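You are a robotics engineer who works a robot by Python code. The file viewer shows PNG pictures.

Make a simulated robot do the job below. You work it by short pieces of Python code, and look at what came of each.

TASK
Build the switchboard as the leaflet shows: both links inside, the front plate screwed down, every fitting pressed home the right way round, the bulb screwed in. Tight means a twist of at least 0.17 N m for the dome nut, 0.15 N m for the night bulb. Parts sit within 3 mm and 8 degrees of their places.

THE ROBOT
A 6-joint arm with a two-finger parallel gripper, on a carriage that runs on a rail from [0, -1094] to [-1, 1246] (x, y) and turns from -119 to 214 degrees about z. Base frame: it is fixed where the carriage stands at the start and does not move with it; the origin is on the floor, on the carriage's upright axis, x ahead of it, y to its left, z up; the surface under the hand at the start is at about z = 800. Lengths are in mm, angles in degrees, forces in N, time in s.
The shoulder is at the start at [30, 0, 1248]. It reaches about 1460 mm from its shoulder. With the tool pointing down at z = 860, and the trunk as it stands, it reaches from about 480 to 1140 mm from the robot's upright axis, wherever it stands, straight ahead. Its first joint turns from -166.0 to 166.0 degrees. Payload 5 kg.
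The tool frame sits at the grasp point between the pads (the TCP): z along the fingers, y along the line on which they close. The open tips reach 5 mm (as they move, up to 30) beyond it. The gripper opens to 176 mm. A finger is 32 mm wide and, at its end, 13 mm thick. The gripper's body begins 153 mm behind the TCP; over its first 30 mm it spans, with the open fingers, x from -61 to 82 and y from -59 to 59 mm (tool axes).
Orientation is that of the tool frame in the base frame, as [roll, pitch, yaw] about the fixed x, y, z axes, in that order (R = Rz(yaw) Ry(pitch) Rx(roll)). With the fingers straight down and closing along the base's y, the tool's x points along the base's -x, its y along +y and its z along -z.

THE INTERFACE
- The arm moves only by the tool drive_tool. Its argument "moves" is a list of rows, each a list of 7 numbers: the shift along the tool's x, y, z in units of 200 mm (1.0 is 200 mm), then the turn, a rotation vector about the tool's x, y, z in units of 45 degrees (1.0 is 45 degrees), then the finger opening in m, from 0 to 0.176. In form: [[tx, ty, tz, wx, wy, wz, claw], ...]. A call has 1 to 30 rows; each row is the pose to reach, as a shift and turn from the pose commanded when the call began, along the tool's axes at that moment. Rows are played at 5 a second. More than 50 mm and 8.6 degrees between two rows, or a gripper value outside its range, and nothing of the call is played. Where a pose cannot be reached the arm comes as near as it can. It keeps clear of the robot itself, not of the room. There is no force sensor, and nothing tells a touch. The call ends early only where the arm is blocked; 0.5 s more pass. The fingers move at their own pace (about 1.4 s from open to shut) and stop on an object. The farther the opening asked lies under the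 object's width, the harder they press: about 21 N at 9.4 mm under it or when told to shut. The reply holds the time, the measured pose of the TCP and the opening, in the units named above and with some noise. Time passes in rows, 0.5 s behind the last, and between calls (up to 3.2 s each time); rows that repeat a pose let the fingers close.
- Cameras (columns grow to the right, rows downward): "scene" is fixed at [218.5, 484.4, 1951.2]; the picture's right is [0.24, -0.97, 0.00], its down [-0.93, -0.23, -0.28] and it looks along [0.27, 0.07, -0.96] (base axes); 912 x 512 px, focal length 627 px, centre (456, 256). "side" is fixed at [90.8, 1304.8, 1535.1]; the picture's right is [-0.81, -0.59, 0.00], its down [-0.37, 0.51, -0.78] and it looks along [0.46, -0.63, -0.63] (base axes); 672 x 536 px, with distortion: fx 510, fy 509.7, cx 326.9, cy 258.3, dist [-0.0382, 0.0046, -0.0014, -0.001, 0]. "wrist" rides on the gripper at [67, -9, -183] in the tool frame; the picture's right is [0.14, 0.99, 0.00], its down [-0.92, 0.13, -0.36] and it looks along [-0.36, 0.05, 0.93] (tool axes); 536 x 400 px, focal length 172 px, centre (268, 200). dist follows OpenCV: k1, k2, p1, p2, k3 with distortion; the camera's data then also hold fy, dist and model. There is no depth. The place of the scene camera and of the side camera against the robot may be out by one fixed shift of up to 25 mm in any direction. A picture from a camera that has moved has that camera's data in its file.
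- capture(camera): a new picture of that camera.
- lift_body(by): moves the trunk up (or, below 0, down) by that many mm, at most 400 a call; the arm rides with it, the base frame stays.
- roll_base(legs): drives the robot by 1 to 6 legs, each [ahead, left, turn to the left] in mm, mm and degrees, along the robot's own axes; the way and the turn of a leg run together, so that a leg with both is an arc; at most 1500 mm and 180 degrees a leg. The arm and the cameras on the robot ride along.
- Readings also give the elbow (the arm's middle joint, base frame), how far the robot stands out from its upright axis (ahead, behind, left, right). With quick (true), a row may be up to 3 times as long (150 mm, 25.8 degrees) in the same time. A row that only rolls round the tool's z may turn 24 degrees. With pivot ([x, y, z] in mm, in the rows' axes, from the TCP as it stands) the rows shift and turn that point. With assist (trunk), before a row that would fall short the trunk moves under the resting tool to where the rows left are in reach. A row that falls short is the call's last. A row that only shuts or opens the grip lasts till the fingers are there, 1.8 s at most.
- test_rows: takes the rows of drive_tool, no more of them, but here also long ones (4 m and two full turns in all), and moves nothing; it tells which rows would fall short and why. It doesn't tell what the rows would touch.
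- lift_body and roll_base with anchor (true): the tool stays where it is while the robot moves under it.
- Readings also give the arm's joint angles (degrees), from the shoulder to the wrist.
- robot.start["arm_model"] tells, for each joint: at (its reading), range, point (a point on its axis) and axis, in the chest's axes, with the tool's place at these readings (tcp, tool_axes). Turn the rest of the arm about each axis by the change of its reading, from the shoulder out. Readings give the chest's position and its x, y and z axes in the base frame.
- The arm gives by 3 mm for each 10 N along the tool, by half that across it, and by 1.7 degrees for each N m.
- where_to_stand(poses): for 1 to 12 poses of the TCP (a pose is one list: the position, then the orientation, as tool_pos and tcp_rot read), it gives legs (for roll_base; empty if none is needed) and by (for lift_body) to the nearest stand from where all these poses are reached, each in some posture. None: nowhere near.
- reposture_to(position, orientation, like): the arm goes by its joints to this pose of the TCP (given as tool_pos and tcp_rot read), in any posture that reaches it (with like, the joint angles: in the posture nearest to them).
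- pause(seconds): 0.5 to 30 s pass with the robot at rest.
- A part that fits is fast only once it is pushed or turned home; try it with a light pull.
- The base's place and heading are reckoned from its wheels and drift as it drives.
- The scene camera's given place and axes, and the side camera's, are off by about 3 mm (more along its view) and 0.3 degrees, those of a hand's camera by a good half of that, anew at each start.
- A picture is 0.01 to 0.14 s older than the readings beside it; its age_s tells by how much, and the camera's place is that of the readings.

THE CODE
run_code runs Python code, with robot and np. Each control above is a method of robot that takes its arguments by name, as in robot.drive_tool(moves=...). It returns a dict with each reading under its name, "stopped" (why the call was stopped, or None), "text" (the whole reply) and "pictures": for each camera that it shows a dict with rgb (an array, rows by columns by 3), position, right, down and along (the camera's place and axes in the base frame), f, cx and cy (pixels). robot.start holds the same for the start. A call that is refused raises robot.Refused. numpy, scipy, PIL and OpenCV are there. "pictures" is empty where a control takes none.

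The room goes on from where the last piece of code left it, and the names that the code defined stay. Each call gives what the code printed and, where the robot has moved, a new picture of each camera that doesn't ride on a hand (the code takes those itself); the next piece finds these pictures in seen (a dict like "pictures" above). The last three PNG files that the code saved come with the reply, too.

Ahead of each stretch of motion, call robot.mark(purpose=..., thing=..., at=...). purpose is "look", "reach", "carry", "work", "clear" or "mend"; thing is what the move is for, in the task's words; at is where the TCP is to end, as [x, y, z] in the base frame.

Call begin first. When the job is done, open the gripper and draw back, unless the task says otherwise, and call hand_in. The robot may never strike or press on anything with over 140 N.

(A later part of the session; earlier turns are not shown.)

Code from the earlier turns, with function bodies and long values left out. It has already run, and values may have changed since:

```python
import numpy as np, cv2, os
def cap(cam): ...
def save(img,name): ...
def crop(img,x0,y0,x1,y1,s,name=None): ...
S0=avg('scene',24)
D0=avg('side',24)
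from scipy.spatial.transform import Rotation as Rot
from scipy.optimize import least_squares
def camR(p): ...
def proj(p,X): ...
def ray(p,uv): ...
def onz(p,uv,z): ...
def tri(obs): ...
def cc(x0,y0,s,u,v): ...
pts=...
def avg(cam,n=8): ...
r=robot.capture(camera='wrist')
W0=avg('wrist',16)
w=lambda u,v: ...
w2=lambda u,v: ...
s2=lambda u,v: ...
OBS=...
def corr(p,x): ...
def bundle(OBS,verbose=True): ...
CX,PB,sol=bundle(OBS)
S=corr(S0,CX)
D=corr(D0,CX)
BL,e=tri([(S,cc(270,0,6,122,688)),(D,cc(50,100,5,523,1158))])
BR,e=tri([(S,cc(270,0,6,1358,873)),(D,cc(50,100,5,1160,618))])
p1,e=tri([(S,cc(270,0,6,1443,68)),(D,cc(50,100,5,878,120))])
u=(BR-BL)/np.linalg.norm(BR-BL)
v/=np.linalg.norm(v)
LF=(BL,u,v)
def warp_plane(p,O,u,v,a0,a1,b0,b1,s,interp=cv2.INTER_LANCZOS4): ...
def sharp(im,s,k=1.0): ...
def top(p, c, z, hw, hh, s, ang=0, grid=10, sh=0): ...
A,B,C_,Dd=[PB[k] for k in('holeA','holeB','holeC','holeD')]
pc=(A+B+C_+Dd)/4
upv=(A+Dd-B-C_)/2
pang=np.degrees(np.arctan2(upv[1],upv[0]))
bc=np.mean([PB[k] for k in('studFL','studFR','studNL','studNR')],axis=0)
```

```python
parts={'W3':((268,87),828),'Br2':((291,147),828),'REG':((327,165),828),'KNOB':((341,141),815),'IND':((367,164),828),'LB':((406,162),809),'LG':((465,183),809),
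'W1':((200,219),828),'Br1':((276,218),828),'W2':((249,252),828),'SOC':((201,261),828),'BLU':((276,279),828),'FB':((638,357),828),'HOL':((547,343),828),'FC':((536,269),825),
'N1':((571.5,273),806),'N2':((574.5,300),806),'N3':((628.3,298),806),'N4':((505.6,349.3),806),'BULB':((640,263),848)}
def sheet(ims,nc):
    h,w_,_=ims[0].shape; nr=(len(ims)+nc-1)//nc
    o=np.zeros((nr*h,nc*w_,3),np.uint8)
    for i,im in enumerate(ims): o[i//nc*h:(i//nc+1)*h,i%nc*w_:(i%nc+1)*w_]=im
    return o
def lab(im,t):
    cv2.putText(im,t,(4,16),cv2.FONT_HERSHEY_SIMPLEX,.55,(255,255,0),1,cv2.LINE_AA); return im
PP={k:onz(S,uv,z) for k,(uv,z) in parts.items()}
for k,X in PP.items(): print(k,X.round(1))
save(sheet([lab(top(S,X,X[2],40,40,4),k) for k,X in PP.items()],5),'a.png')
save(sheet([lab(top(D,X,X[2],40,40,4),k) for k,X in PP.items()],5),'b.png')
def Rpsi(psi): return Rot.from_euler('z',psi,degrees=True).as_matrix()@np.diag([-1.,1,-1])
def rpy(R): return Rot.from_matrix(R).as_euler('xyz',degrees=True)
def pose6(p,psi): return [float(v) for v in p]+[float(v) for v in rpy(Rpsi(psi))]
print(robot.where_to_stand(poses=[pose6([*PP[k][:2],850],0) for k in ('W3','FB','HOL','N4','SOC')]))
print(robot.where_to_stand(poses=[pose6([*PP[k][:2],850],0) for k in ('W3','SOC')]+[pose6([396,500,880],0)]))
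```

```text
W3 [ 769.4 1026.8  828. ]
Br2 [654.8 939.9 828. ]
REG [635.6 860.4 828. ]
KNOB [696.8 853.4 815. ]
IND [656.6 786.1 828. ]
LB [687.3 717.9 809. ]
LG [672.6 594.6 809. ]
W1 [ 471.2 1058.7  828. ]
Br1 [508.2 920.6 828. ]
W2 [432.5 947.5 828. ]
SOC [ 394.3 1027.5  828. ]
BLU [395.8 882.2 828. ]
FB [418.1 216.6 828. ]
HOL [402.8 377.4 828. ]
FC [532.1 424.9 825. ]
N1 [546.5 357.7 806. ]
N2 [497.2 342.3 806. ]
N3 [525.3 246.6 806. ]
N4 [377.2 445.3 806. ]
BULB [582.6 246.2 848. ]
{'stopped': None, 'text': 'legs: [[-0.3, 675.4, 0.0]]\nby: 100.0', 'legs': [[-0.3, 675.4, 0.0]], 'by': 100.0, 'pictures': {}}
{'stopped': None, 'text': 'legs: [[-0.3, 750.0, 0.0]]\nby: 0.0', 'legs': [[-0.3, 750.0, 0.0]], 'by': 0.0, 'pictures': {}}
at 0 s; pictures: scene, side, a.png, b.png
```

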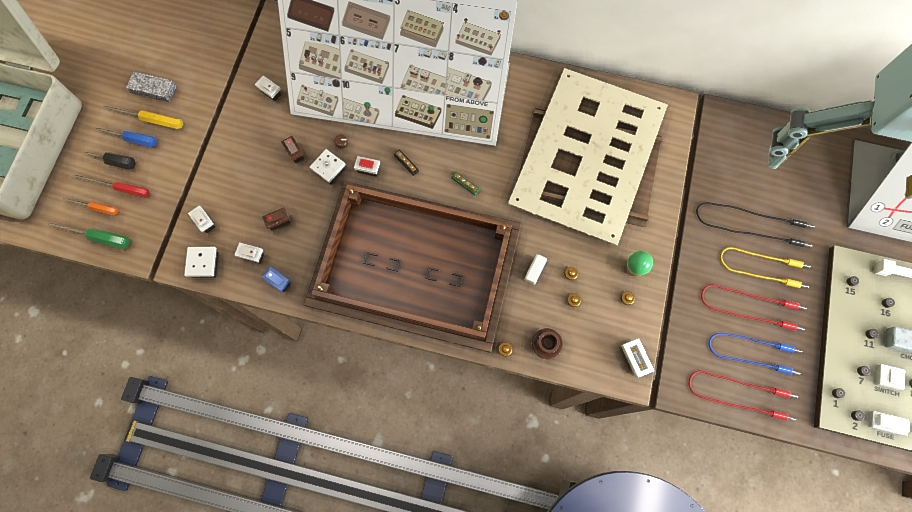

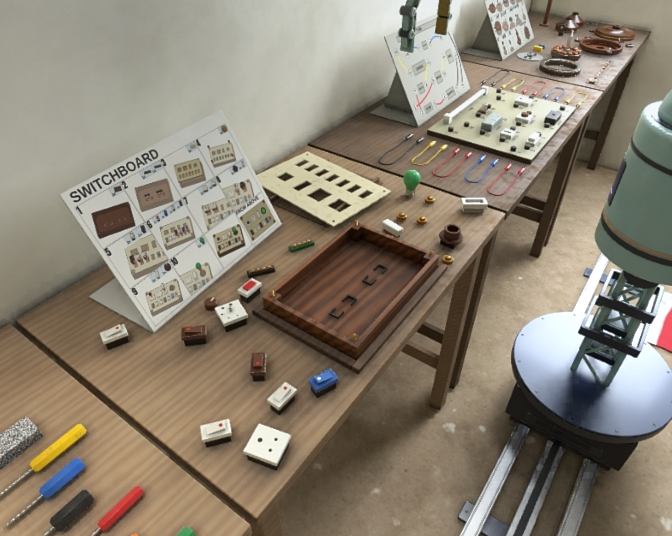

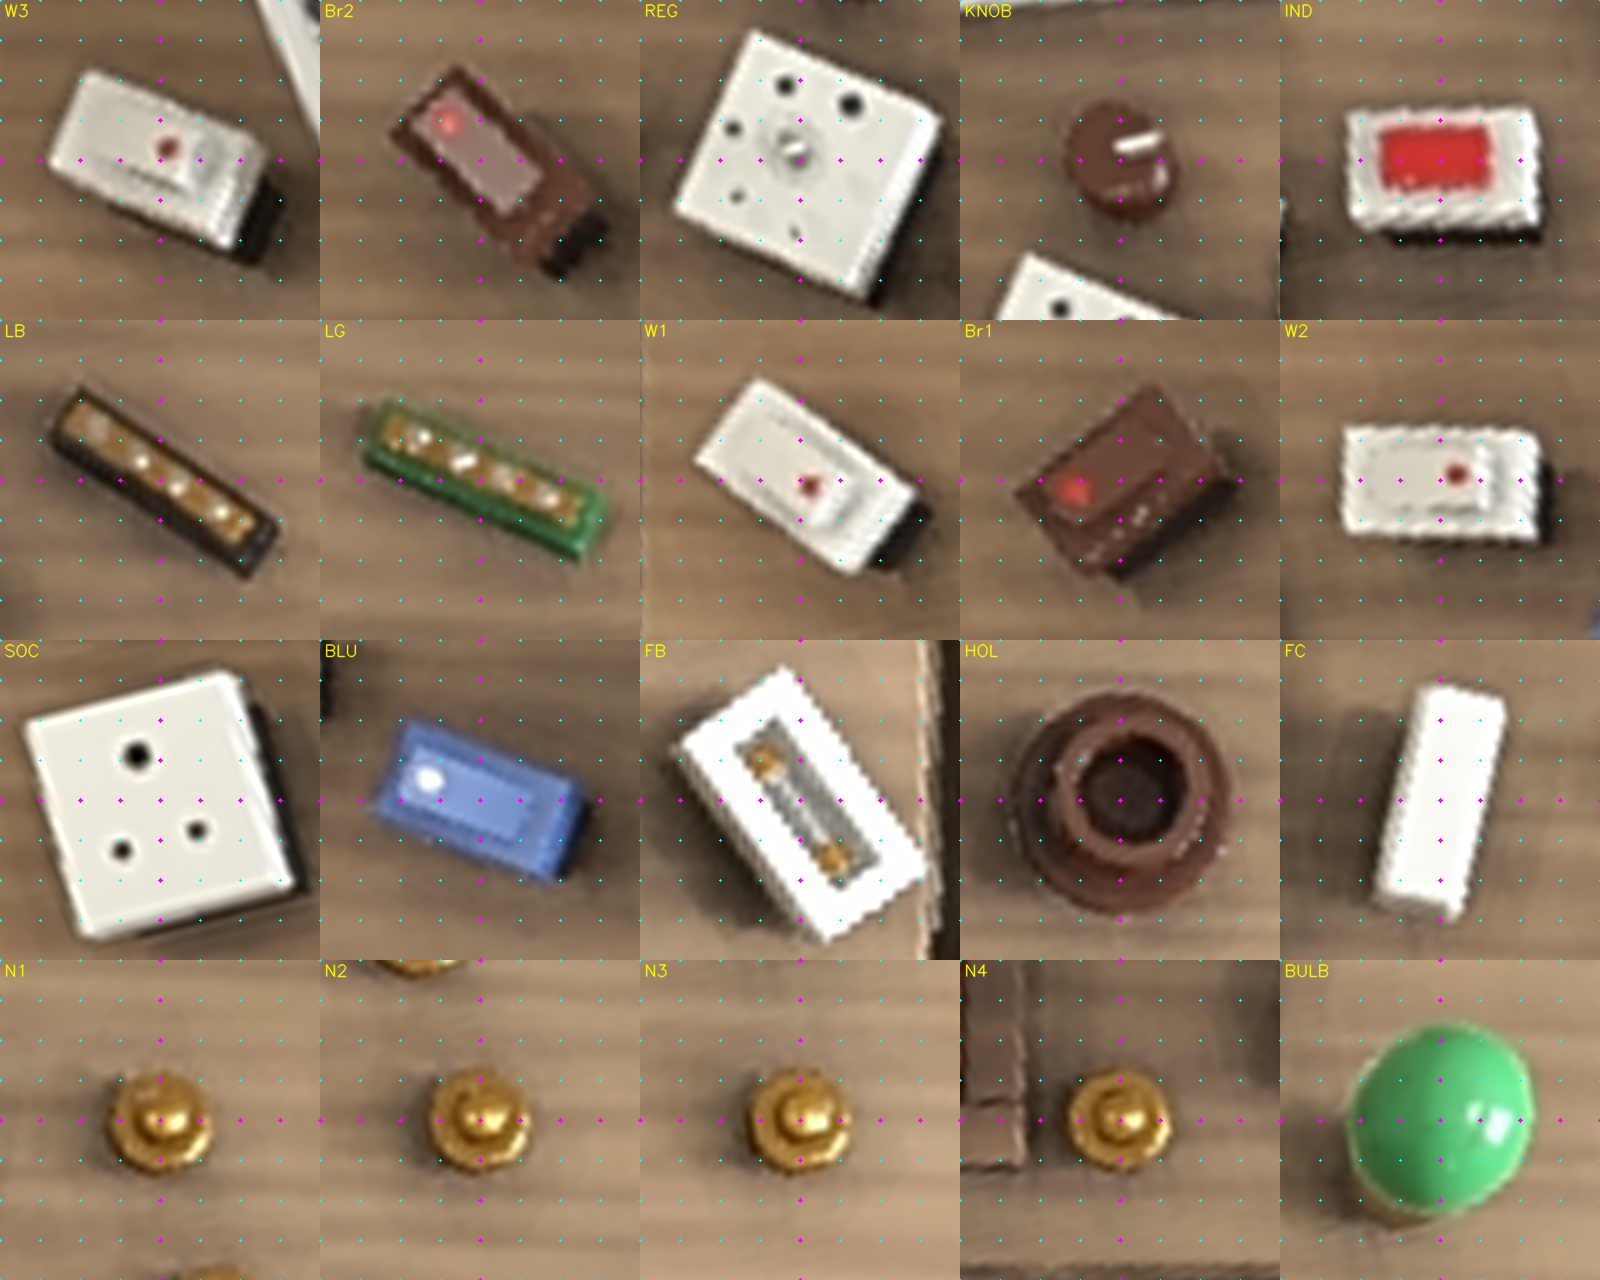

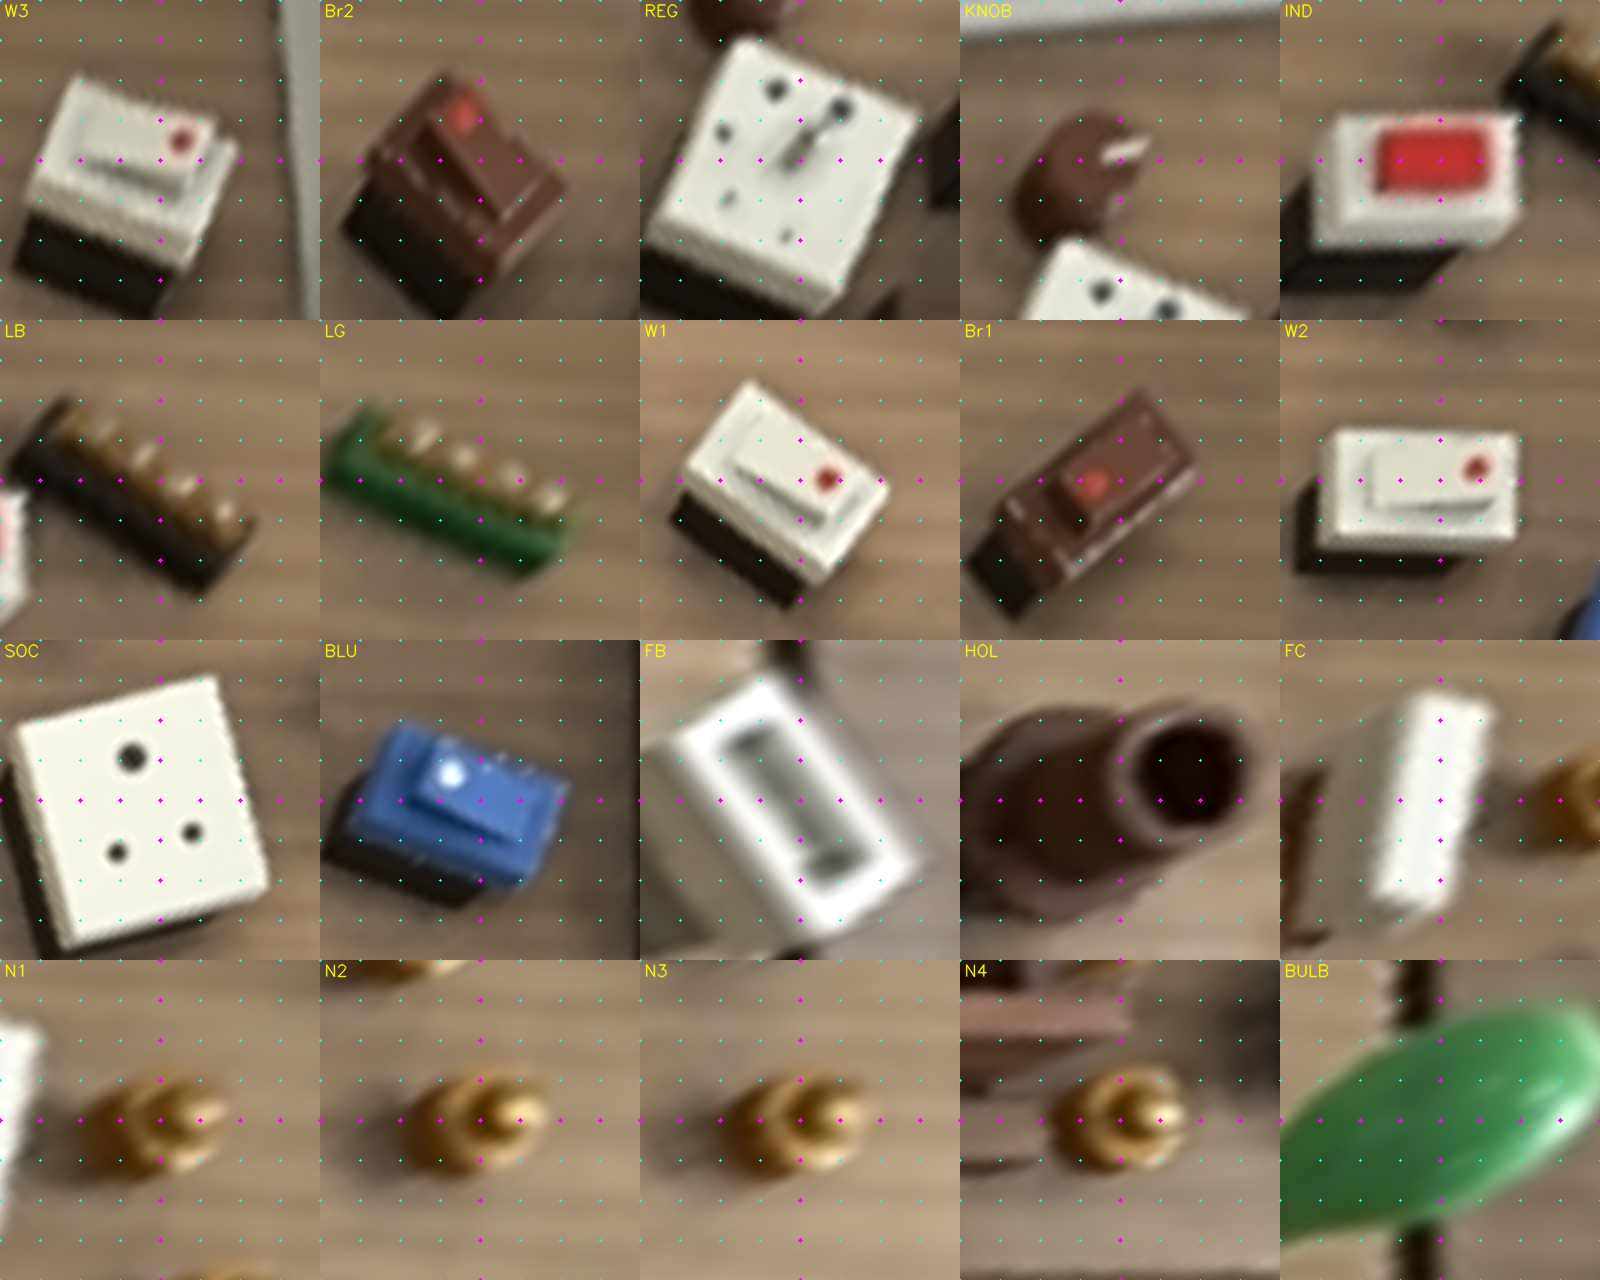

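```python
def Rm(e): return Rot.from_euler('xyz',e,degrees=True).as_matrix()
st=robot.start
CMD={'p':np.array(st['tool_pos'],float),'R':Rm(st['tcp_rot']),'g':176.}
def row(p,R,g,p0=None,R0=None):
    p0=CMD['p'] if p0 is None else p0; R0=CMD['R'] if R0 is None else R0
    t=R0.T@(np.asarray(p,float)-p0)/200; w_=np.degrees(Rot.from_matrix(R0.T@R).as_rotvec())/45
    return [float(v) for v in t]+[float(v) for v in w_]+[float(g)/1000]
for r_ in (500,460,440,420,400,380):
    t=robot.test_rows(moves=[row([r_,0,860],Rpsi(0),100)]); print(r_,t['text'])
print(t.keys())
for y in (0,200,675):
  print(y, robot.where_to_stand(poses=[pose6([396,792,880],0),pose6([396,500,880],0),pose6([442,646,880],90),pose6([442,646,960],90),pose6([769,1027,850],0),pose6([418,216,850],0)])['text']); break
```

```text
500 every row is in reach
460 would fall short: row 1 (row 1: joint 3 at its end (1 is at the shoulder); short by 12.0 mm and 0.0 degrees; the last pose is in reach with the trunk moved by 50.0 mm; with assist the robot looks for a place from which the rows are in reach)
440 would fall short: row 1 (row 1: joint 3 at its end (1 is at the shoulder); short by 46.0 mm and 0.0 degrees; no clear posture reaches the last pose from here; it does with the tool turned by [-11.0, 11.0, 0.0] degrees about the base axes; with assist the robot looks for a place from which the rows are in reach)
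420 would fall short: row 1 (row 1: joint 3 at its end (1 is at the shoulder); short by 73.0 mm and 0.0 degrees; no clear posture reaches the last pose from here; it does with the tool turned by [-11.0, 11.0, 0.0] degrees about the base axes; with assist the robot looks for a place from which the rows are in reach)
400 would fall short: row 1 (row 1: joint 3 at its end (1 is at the shoulder); short by 101.0 mm and 0.0 degrees; no clear posture reaches the last pose from here; it does with the tool turned by [-11.0, 11.0, 0.0] degrees about the base axes; with assist the robot looks for a place from which the rows are in reach)
380 would fall short: row 1 (row 1: joint 3 at its end (1 is at the shoulder); short by 124.0 mm and 0.0 degrees; no clear posture reaches the last pose from here; it does with the tool turned by [0.0, 15.0, 0.0] degrees about the base axes; with assist the robot looks for a place from which the rows are in reach)
dict_keys(['stopped', 'text', 'would fall short', 'pictures'])
0 legs: [[-0.4, 975.4, 0.0]]
by: -200.0
at 0 s; pictures: scene, side
```

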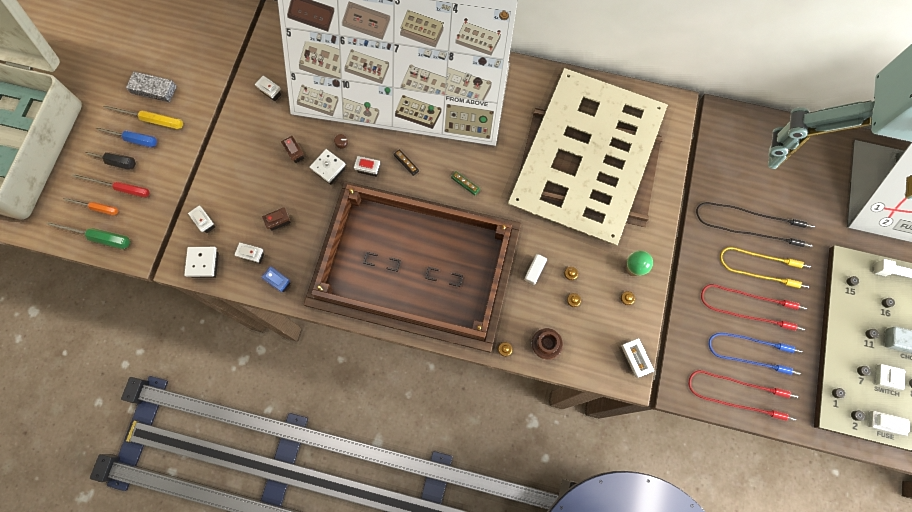

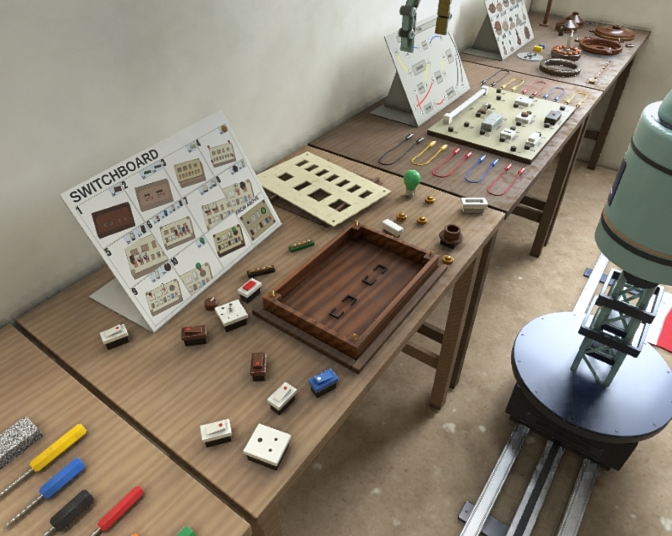

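```python
def sat(im,k):
    g=im.mean(axis=2,keepdims=True); return g+(im-g)*k
a=warp_plane(S,*LF,120,210,195,265,8); b=warp_plane(D,*LF,120,210,195,265,8)
save(np.hstack([sat(a*1.5,1.8),sat(b*1.5,1.8)]),'a.png')
print(S['rgb'][18:24,354:364].round().astype(int).reshape(-1,3)[np.argsort(S['rgb'][18:24,354:364].sum(2).ravel())[:8]])
print(S['rgb'][18:26,368:380].round().astype(int).reshape(-1,3)[np.argsort(S['rgb'][18:26,368:380].sum(2).ravel())[:8]])
g=lambda im: 255*(im/255)**0.6
save(np.hstack([crop(g(D0['rgb']),430,215,470,255,16),crop(g(W0['rgb']),398,38,438,78,16)]),'b.png')
save(np.hstack([crop(g(D0['rgb']),375,208,415,248,16),crop(g(D0['rgb']),392,162,432,202,16)]),'c.png')
```

```text
[[102  85  71]
 [102  85  71]
 [102  85  71]
 [108  87  73]
 [109  88  74]
 [109  91  77]
 [110  92  77]
 [130  80  69]]
[[46 39 25]
 [50 41 29]
 [53 40 28]
 [55 44 31]
 [59 44 32]
 [59 49 34]
 [61 50 37]
 [62 51 37]]
at 0 s; pictures: a.png, b.png, c.png
```

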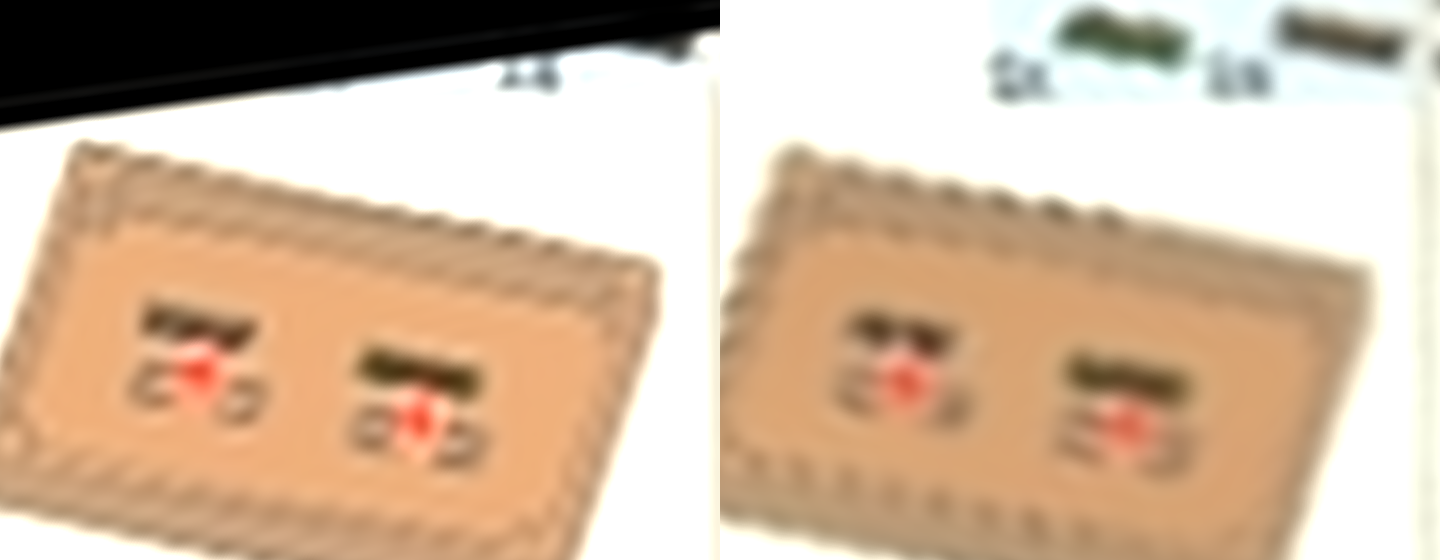

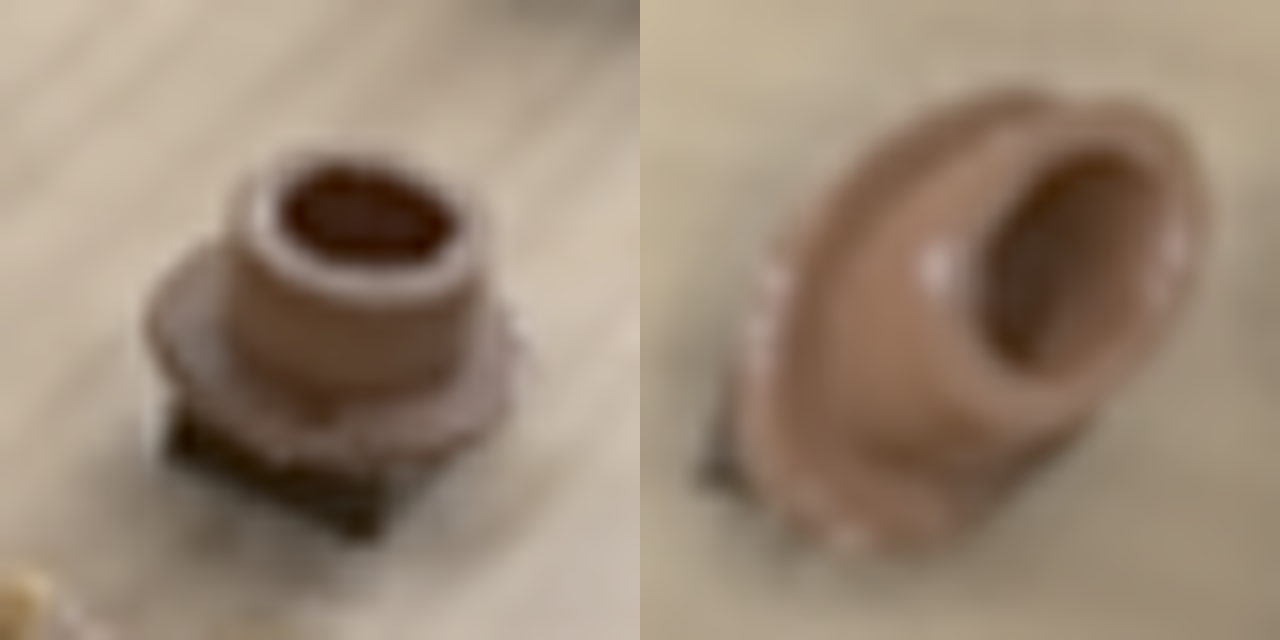

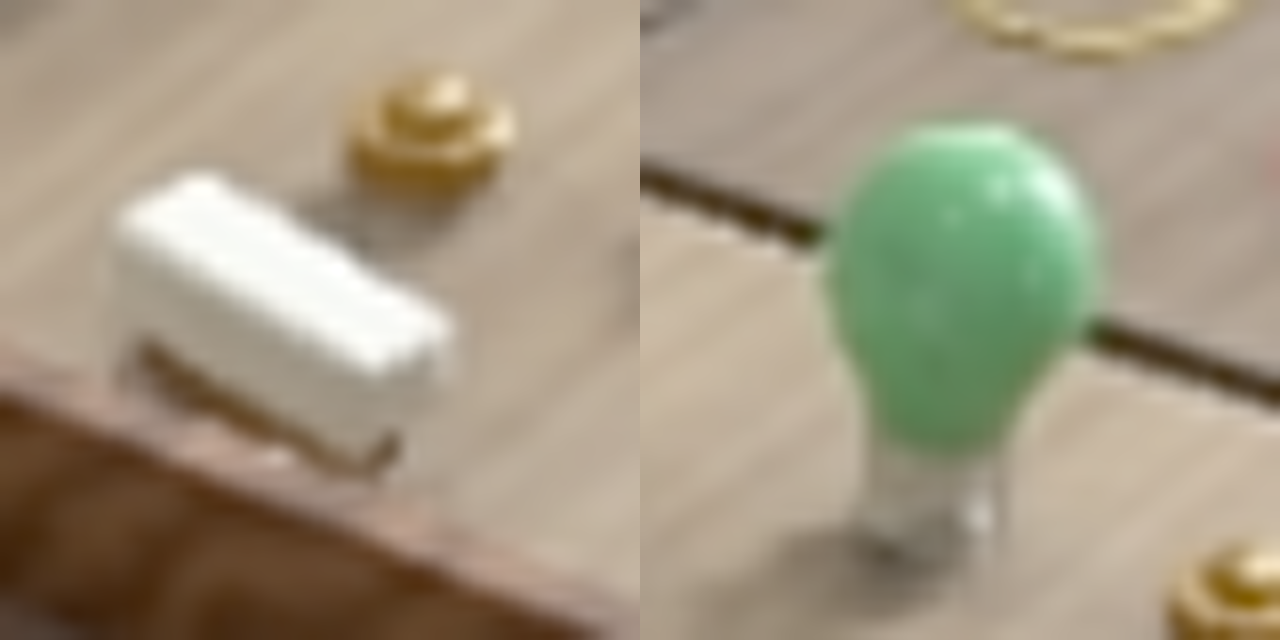

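```python
CMD={'p':np.array([682.,60.,1138.]),'psi':0.,'R':Rpsi(0),'g':176.}
LOG=[]; PICS={}
def psi_of(R): return np.degrees(np.arctan2(-R[1,0],-R[0,0]))
def wrap(a): return (a+180)%360-180
def send(poses,**kw):
    # poses: list of (p, psi, g)
    rows=[row(p,Rpsi(ps),g) for p,ps,g in poses]
    r=robot.drive_tool(moves=rows,**kw)
    p,ps,g=poses[-1]; CMD.update(p=np.array(p,float),psi=float(ps),R=Rpsi(ps),g=float(g))
    return report(r)
def report(r):
    R=Rm(r['tcp_rot']); e=np.array(r['tool_pos'])-CMD['p']
    er=np.degrees(Rot.from_matrix(R@CMD['R'].T).as_rotvec())
    LOG.append((dict(CMD),{k:v for k,v in r.items() if k!='pictures'}))
    print('t=%.1f cmd'%r['clock'],CMD['p'].round(1),round(CMD['psi'],1),'err',e.round(1),er.round(2),'gap',r['finger_gap'],'q7',r['joint angles'][6],'STOP '+str(r['stopped']) if r['stopped'] else '')
    if r['stopped']: print(r['text'])
    return r
def curve(P,rad):
    P=[np.array(p,float) for p in P]; out=[P[0]]
    for i in range(1,len(P)-1):
        a,b,c=P[i-1],P[i],P[i+1]; l1=np.linalg.norm(b-a); l2=np.linalg.norm(c-b)
        rr=rad[i-1] if hasattr(rad,'__len__') else rad
        r1=min(rr,l1*(1 if i==1 else .5)); r2=min(rr,l2*(1 if i==len(P)-2 else .5))
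        s=b+(a-b)/l1*r1; e=b+(c-b)/l2*r2
        out+=[(1-t)**2*s+2*t*(1-t)*b+t*t*e for t in np.linspace(0,1,25)]
    out.append(P[-1]); out=np.array(out)
    d=np.r_[0,np.cumsum(np.linalg.norm(np.diff(out,axis=0),axis=1))]
    ss=np.linspace(0,d[-1],801)
    return np.c_[[np.interp(ss,d,out[:,k]) for k in range(3)]].T,ss
def plan(way,psi=None,g=None,rad=60,turn=(0,1),grip=(0,1),v=46,acc=13,wmax=8.2,start=None):
    # way: waypoints after the present pose; turn/grip: path fractions over which yaw / opening change
    p0,ps0,g0=(CMD['p'],CMD['psi'],CMD['g']) if start is None else start
    psi=ps0 if psi is None else psi; g=g0 if g is None else g
    X,s=curve([p0]+list(way),rad); L=s[-1]; f=s/L
    def ramp(t):
        t=np.clip(t,0,1); k=.2
        return np.where(t<k,t*t/(2*k*(1-k)),np.where(t>1-k,1-(1-t)**2/(2*k*(1-k)),(t-k/2)/(1-k)))
    PS=ps0+(psi-ps0)*ramp((f-turn[0])/(turn[1]-turn[0])); G=g0+(g-g0)*np.clip((f-grip[0])/(grip[1]-grip[0]),0,1)
    ds=L/800; vl=np.minimum(v,wmax/np.maximum(np.abs(np.gradient(PS,ds)),1e-6))
    vl[0]=vl[-1]=0
    for i in range(1,801): vl[i]=min(vl[i],np.sqrt(vl[i-1]**2+2*acc*ds))
    for i in range(799,-1,-1): vl[i]=min(vl[i],np.sqrt(vl[i+1]**2+2*acc*ds))
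    T=np.r_[0,np.cumsum(2*ds/(vl[1:]+vl[:-1]))]; n=int(np.ceil(T[-1])); tt=np.arange(1,n+1)/n*T[-1]
    out=[]; gl=g0
    for t in tt:
        gi=float(np.interp(t,T,G))
        if abs(gi-gl)<4 or 0<abs(g-gi)<4: gi=gl
        if t==tt[-1]: gi=g
        gl=gi
        out.append((np.array([np.interp(t,T,X[:,k]) for k in range(3)]),float(np.interp(t,T,PS)),gi))
    return out
def run(poses,test=True):
    r=None
    for i in range(0,len(poses),30):
        ch=poses[i:i+30]
        if test:
            t=robot.test_rows(moves=[row(p,Rpsi(ps),g) for p,ps,g in ch])
            if t.get('would fall short'): print(t['text']); raise Exception('reach')
        r=send(ch)
        if r['stopped']: raise Exception('stopped')
    return r
def shot(name,n=6,cams=('wrist',)):
    for c in cams:
        p=avg(c,n); p['cmd']=dict(CMD); p['read']=LOG[-1][1]; PICS[name+('' if c=='wrist' else '_'+c)]=p
    return PICS[name] if name in PICS else None
robot.mark(purpose='reach',thing='green link',at=[672,594,833])
ps=plan([[676,420,1060],[672,594,950],[672,594,885]],psi=65.6,g=40,rad=120,turn=(0,.85),grip=(0,.7)); print(len(ps))
r=run(ps); print(r['text'])
w1=shot('lg_h',8,('wrist','scene','side')); crop(w1['rgb'],0,0,536,400,3,'a.png')
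print({k:v for k,v in w1.items() if k not in('rgb','read')})
```

```text
18
t=4.1 cmd [672. 594. 885.] 65.6 err [-1.2  0.9 -0.1] [-0.09  0.04 -0.1 ] gap 40.6 q7 -22.6 
clock: 4.1
tool_pos: [670.8, 594.9, 884.9]
tcp_rot: [-180.0, -0.1, -114.5]
finger_gap: 40.6
joint angles: [-42.8, 56.0, 0.0, 88.4, -0.1, 35.7, -22.6]
elbow: [441.3, 383.2, 1574.3]
joints allow a turn about the tool's z of: [190.0, -150.0]
trunk travel left (down, up): [-215.0, 135.0]
robot x, y, heading: [1.3, -2.0, -0.1]
stands out: [743.0, 247.0, 1476.0, 1324.0]
chest position: [-1.3, -0.8, 1249.0]
chest axes: [[1.0, 0.0, 0.0002], [0.0, 1.0, 0.0001], [-0.0002, -0.0001, 1.0]]
{'position': array([ 649.9875,  529.8125, 1067.5375]), 'right': array([-0.9592   ,  0.2829875, -0.002425 ]), 'down': array([0.2627875, 0.8939125, 0.363    ]), 'along': array([ 0.104925 ,  0.3475   , -0.9317875]), 'f': 172.5, 'cx': 268.0, 'cy': 200.0, 'age_s': 0.097, 'sd': array([0.03307189, 0.03307189, 0.09921567]), 'cam': 'wrist', 'cmd': {'p': array([672., 594., 885.]), 'psi': 65.6, 'R': array([[-0.41310443, -0.91068366,  0.        ],
       [-0.91068366,  0.41310443,  0.        ],
       [ 0.        ,  0.        , -1.        ]]), 'g': 40.0}}
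at 4 s; pictures: scene, side, a.png
```

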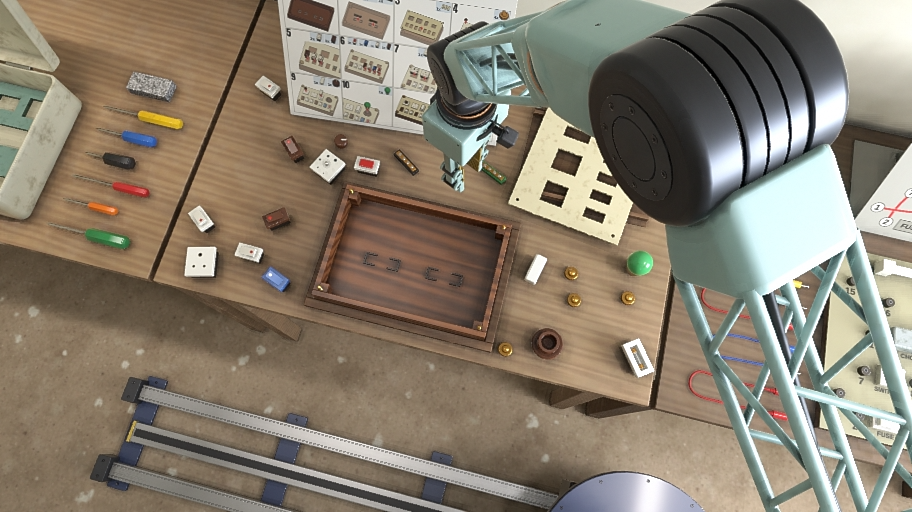

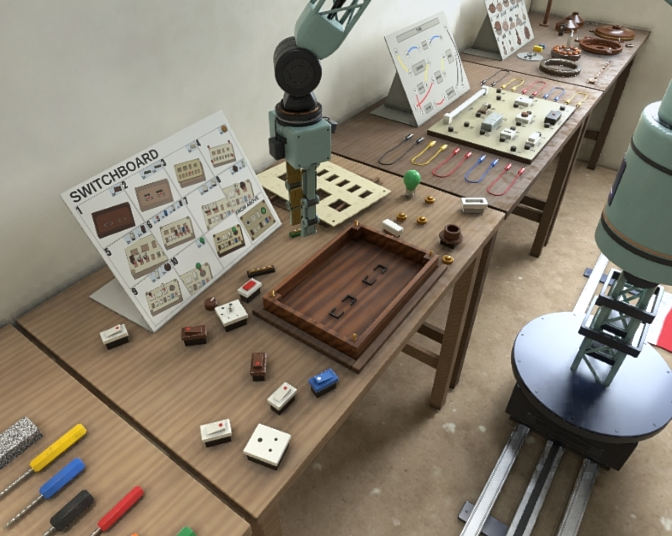

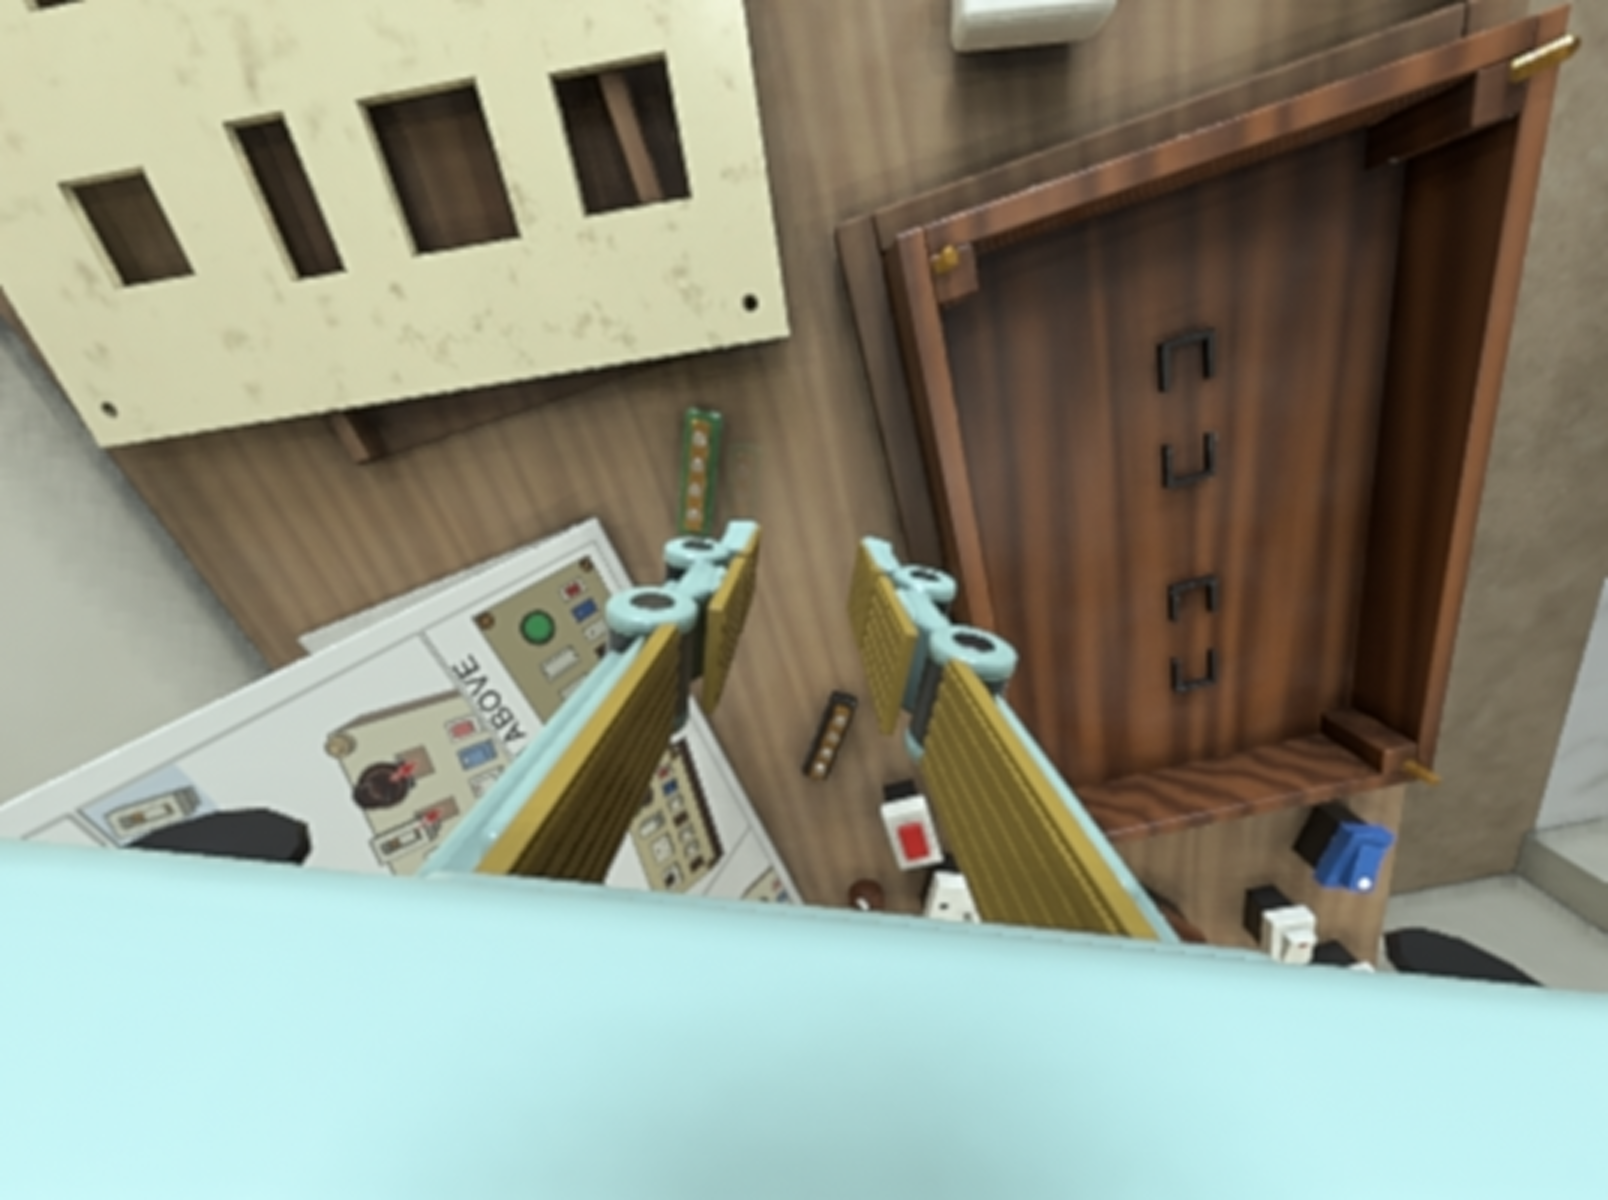

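```python
w1=shot('lg_h2',8,('wrist','scene','side'))
s1=PICS['lg_h2_scene']; d1=PICS['lg_h2_side']
print(w1['position'],w1['sd'])
save(np.hstack([crop(S0['rgb'],400,110,560,230,5),crop(s1['rgb'],400,110,560,230,5)]),'a.png')
save(np.hstack([crop(D0['rgb'],250,150,350,270,8),crop(d1['rgb'],250,150,350,270,8)]),'b.png')
crop(w1['rgb'],190,110,350,270,8,'c.png')
```

```text
[ 650.   529.8 1067.5] [0.00000000e+00 1.13686838e-13 0.00000000e+00]
at 4 s; pictures: a.png, b.png, c.png
```

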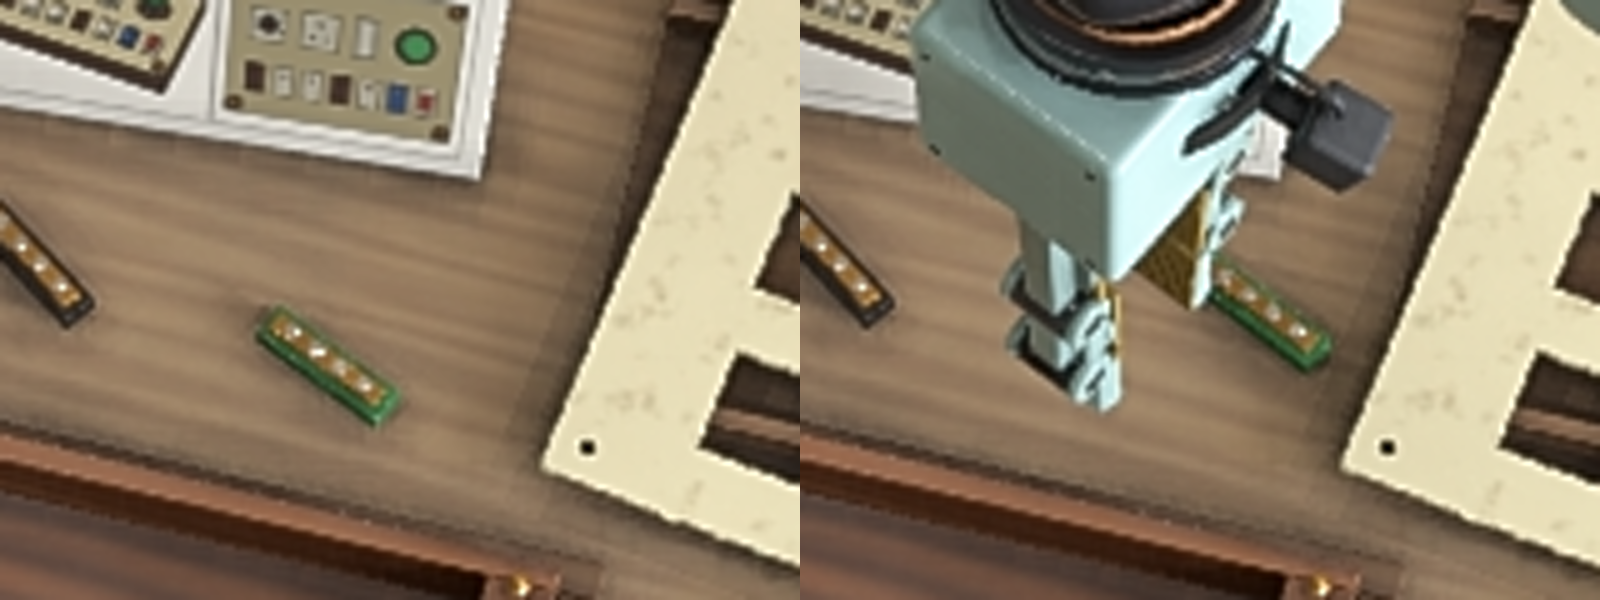

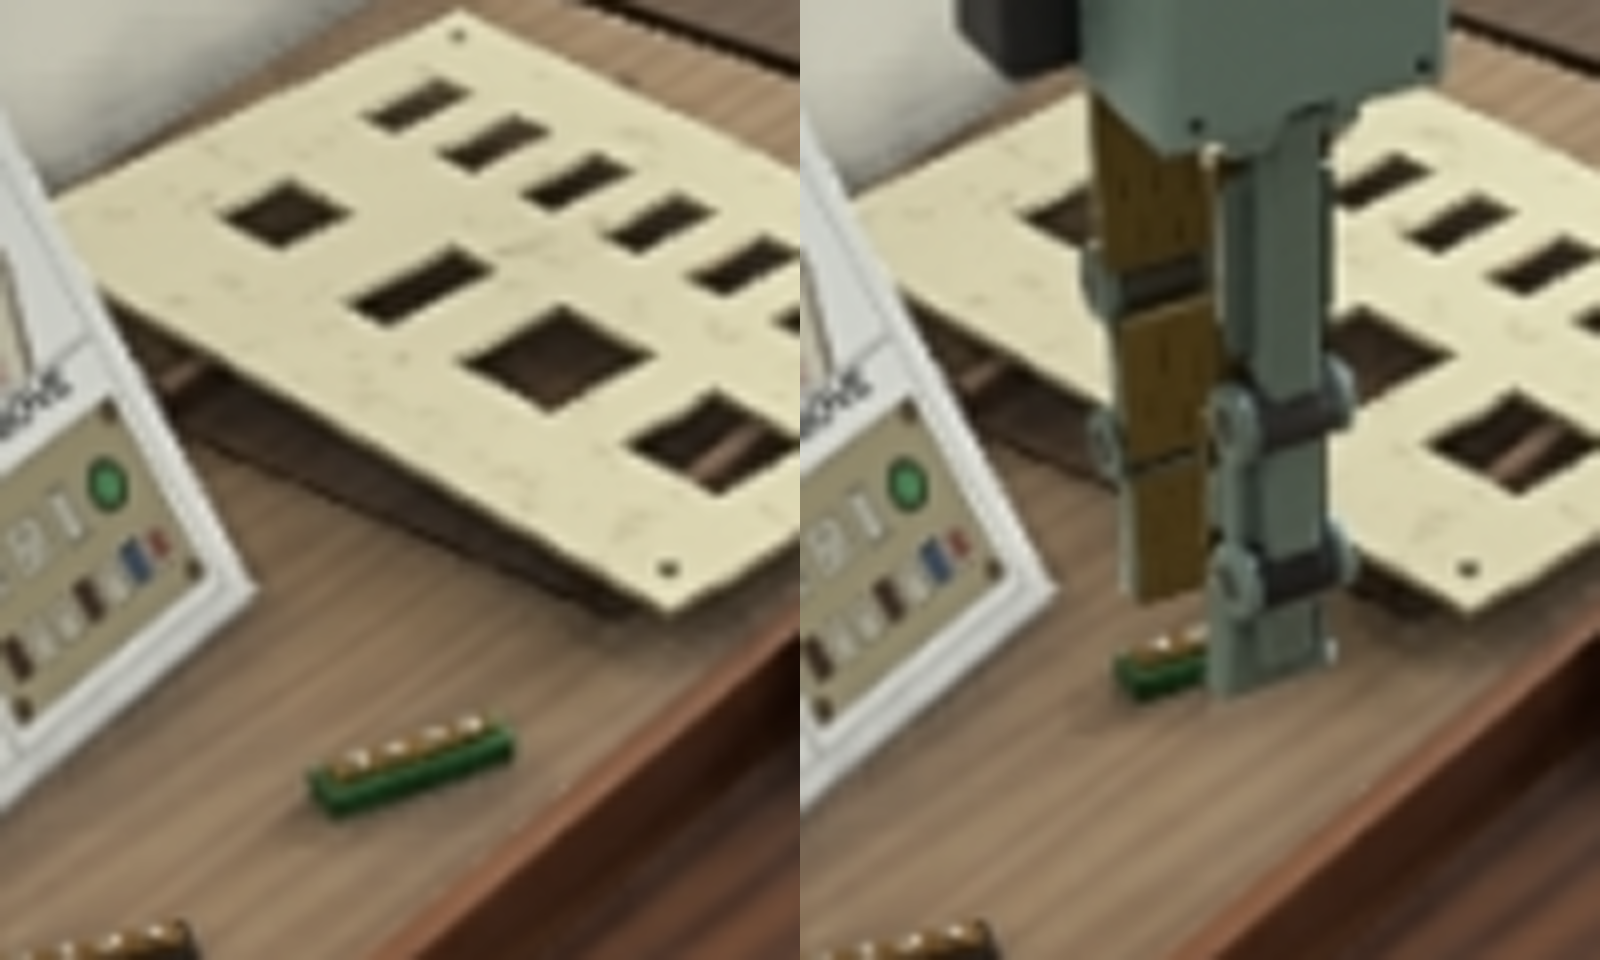

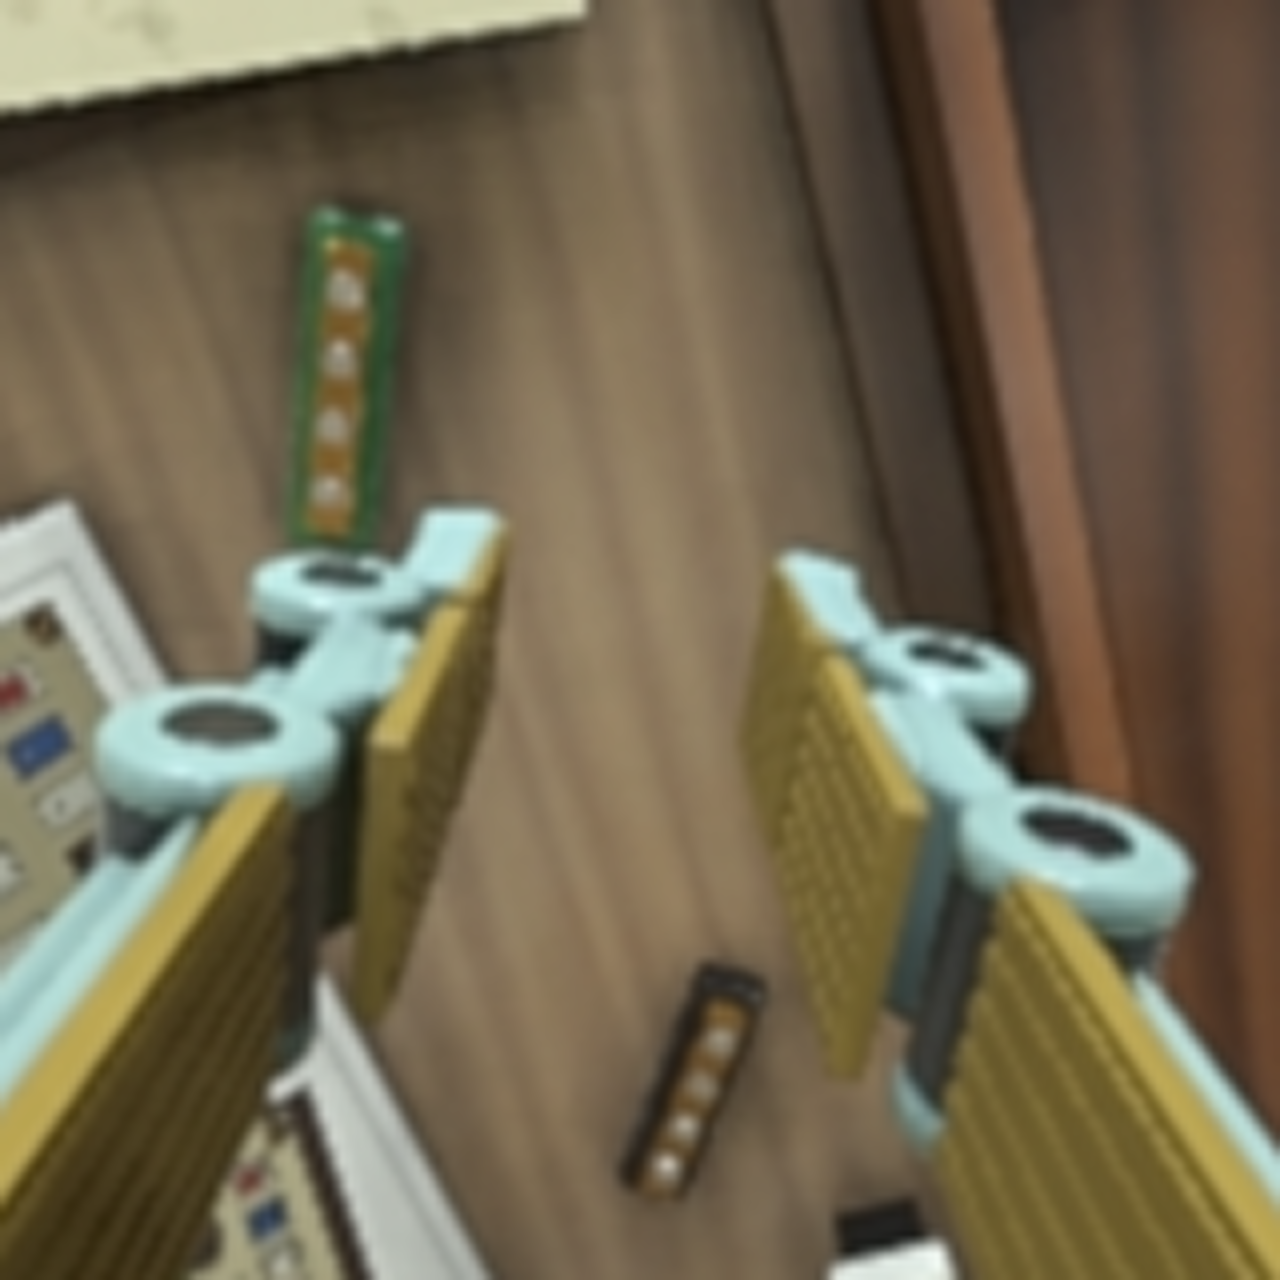

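```python
def shot(name,n=6,cams=('wrist',)):
    robot.capture(camera=cams[0])
    for c in cams:
        p=avg(c,n); p['cmd']=dict(CMD); p['read']=LOG[-1][1]; PICS[name+('' if c=='wrist' else '_'+c)]=p
    return PICS.get(name)
rd=w1['read']; Rt=Rm(rd['tcp_rot']); pt=np.array(rd['tool_pos'])
print('cam in tool',Rt.T@(w1['position']-pt), (camR(w1)@Rt).round(4))
Rt0=Rm(st['tcp_rot']); print(Rt0.T@(W0['position']-np.array(st['tool_pos'])), (camR(W0)@Rt0).round(4))
def blob(p,uv,r=3,dark=True,ch=None):
    im=p['rgb'].mean(2) if ch is None else p['rgb']@np.array(ch,float)
    u,v=uv
    for it in range(5):
        x0,y0=int(u-r-3),int(v-r-3); sub=im[y0:y0+2*int(r)+8,x0:x0+2*int(r)+8]
        yy,xx=np.mgrid[:sub.shape[0],:sub.shape[1]]; xx=xx+x0+.5; yy=yy+y0+.5
        d=np.hypot(xx-u,yy-v); bg=np.median(sub[(d>r)&(d<r+1.5)])
        wt=(bg-sub) if dark else (sub-bg); wt=np.clip(wt-0.15*wt[d<r].max(),0,None)*(d<r)
        u,v=(wt*xx).sum()/wt.sum(),(wt*yy).sum()/wt.sum()
    return np.array([u,v])
crop(w1['rgb'],0,0,280,180,5,'a.png'); crop(w1['rgb'],270,0,536,320,5,'b.png')
save(np.hstack([crop(w1['rgb'],225,160,265,250,12),crop(w1['rgb'],270,160,310,250,12)]),'c.png')
```

```text
cam in tool [  68.18269178   -8.06933566 -182.48127675] [[ 0.1402  0.9901  0.0027]
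 [-0.9218  0.1316 -0.3646]
 [-0.3614  0.0487  0.9312]]
[  67.38471299   -9.13456008 -181.58433376] [[ 0.1412  0.99   -0.001 ]
 [-0.9227  0.1312 -0.3624]
 [-0.3586  0.0521  0.932 ]]
at 4 s; pictures: a.png, b.png, c.png
```

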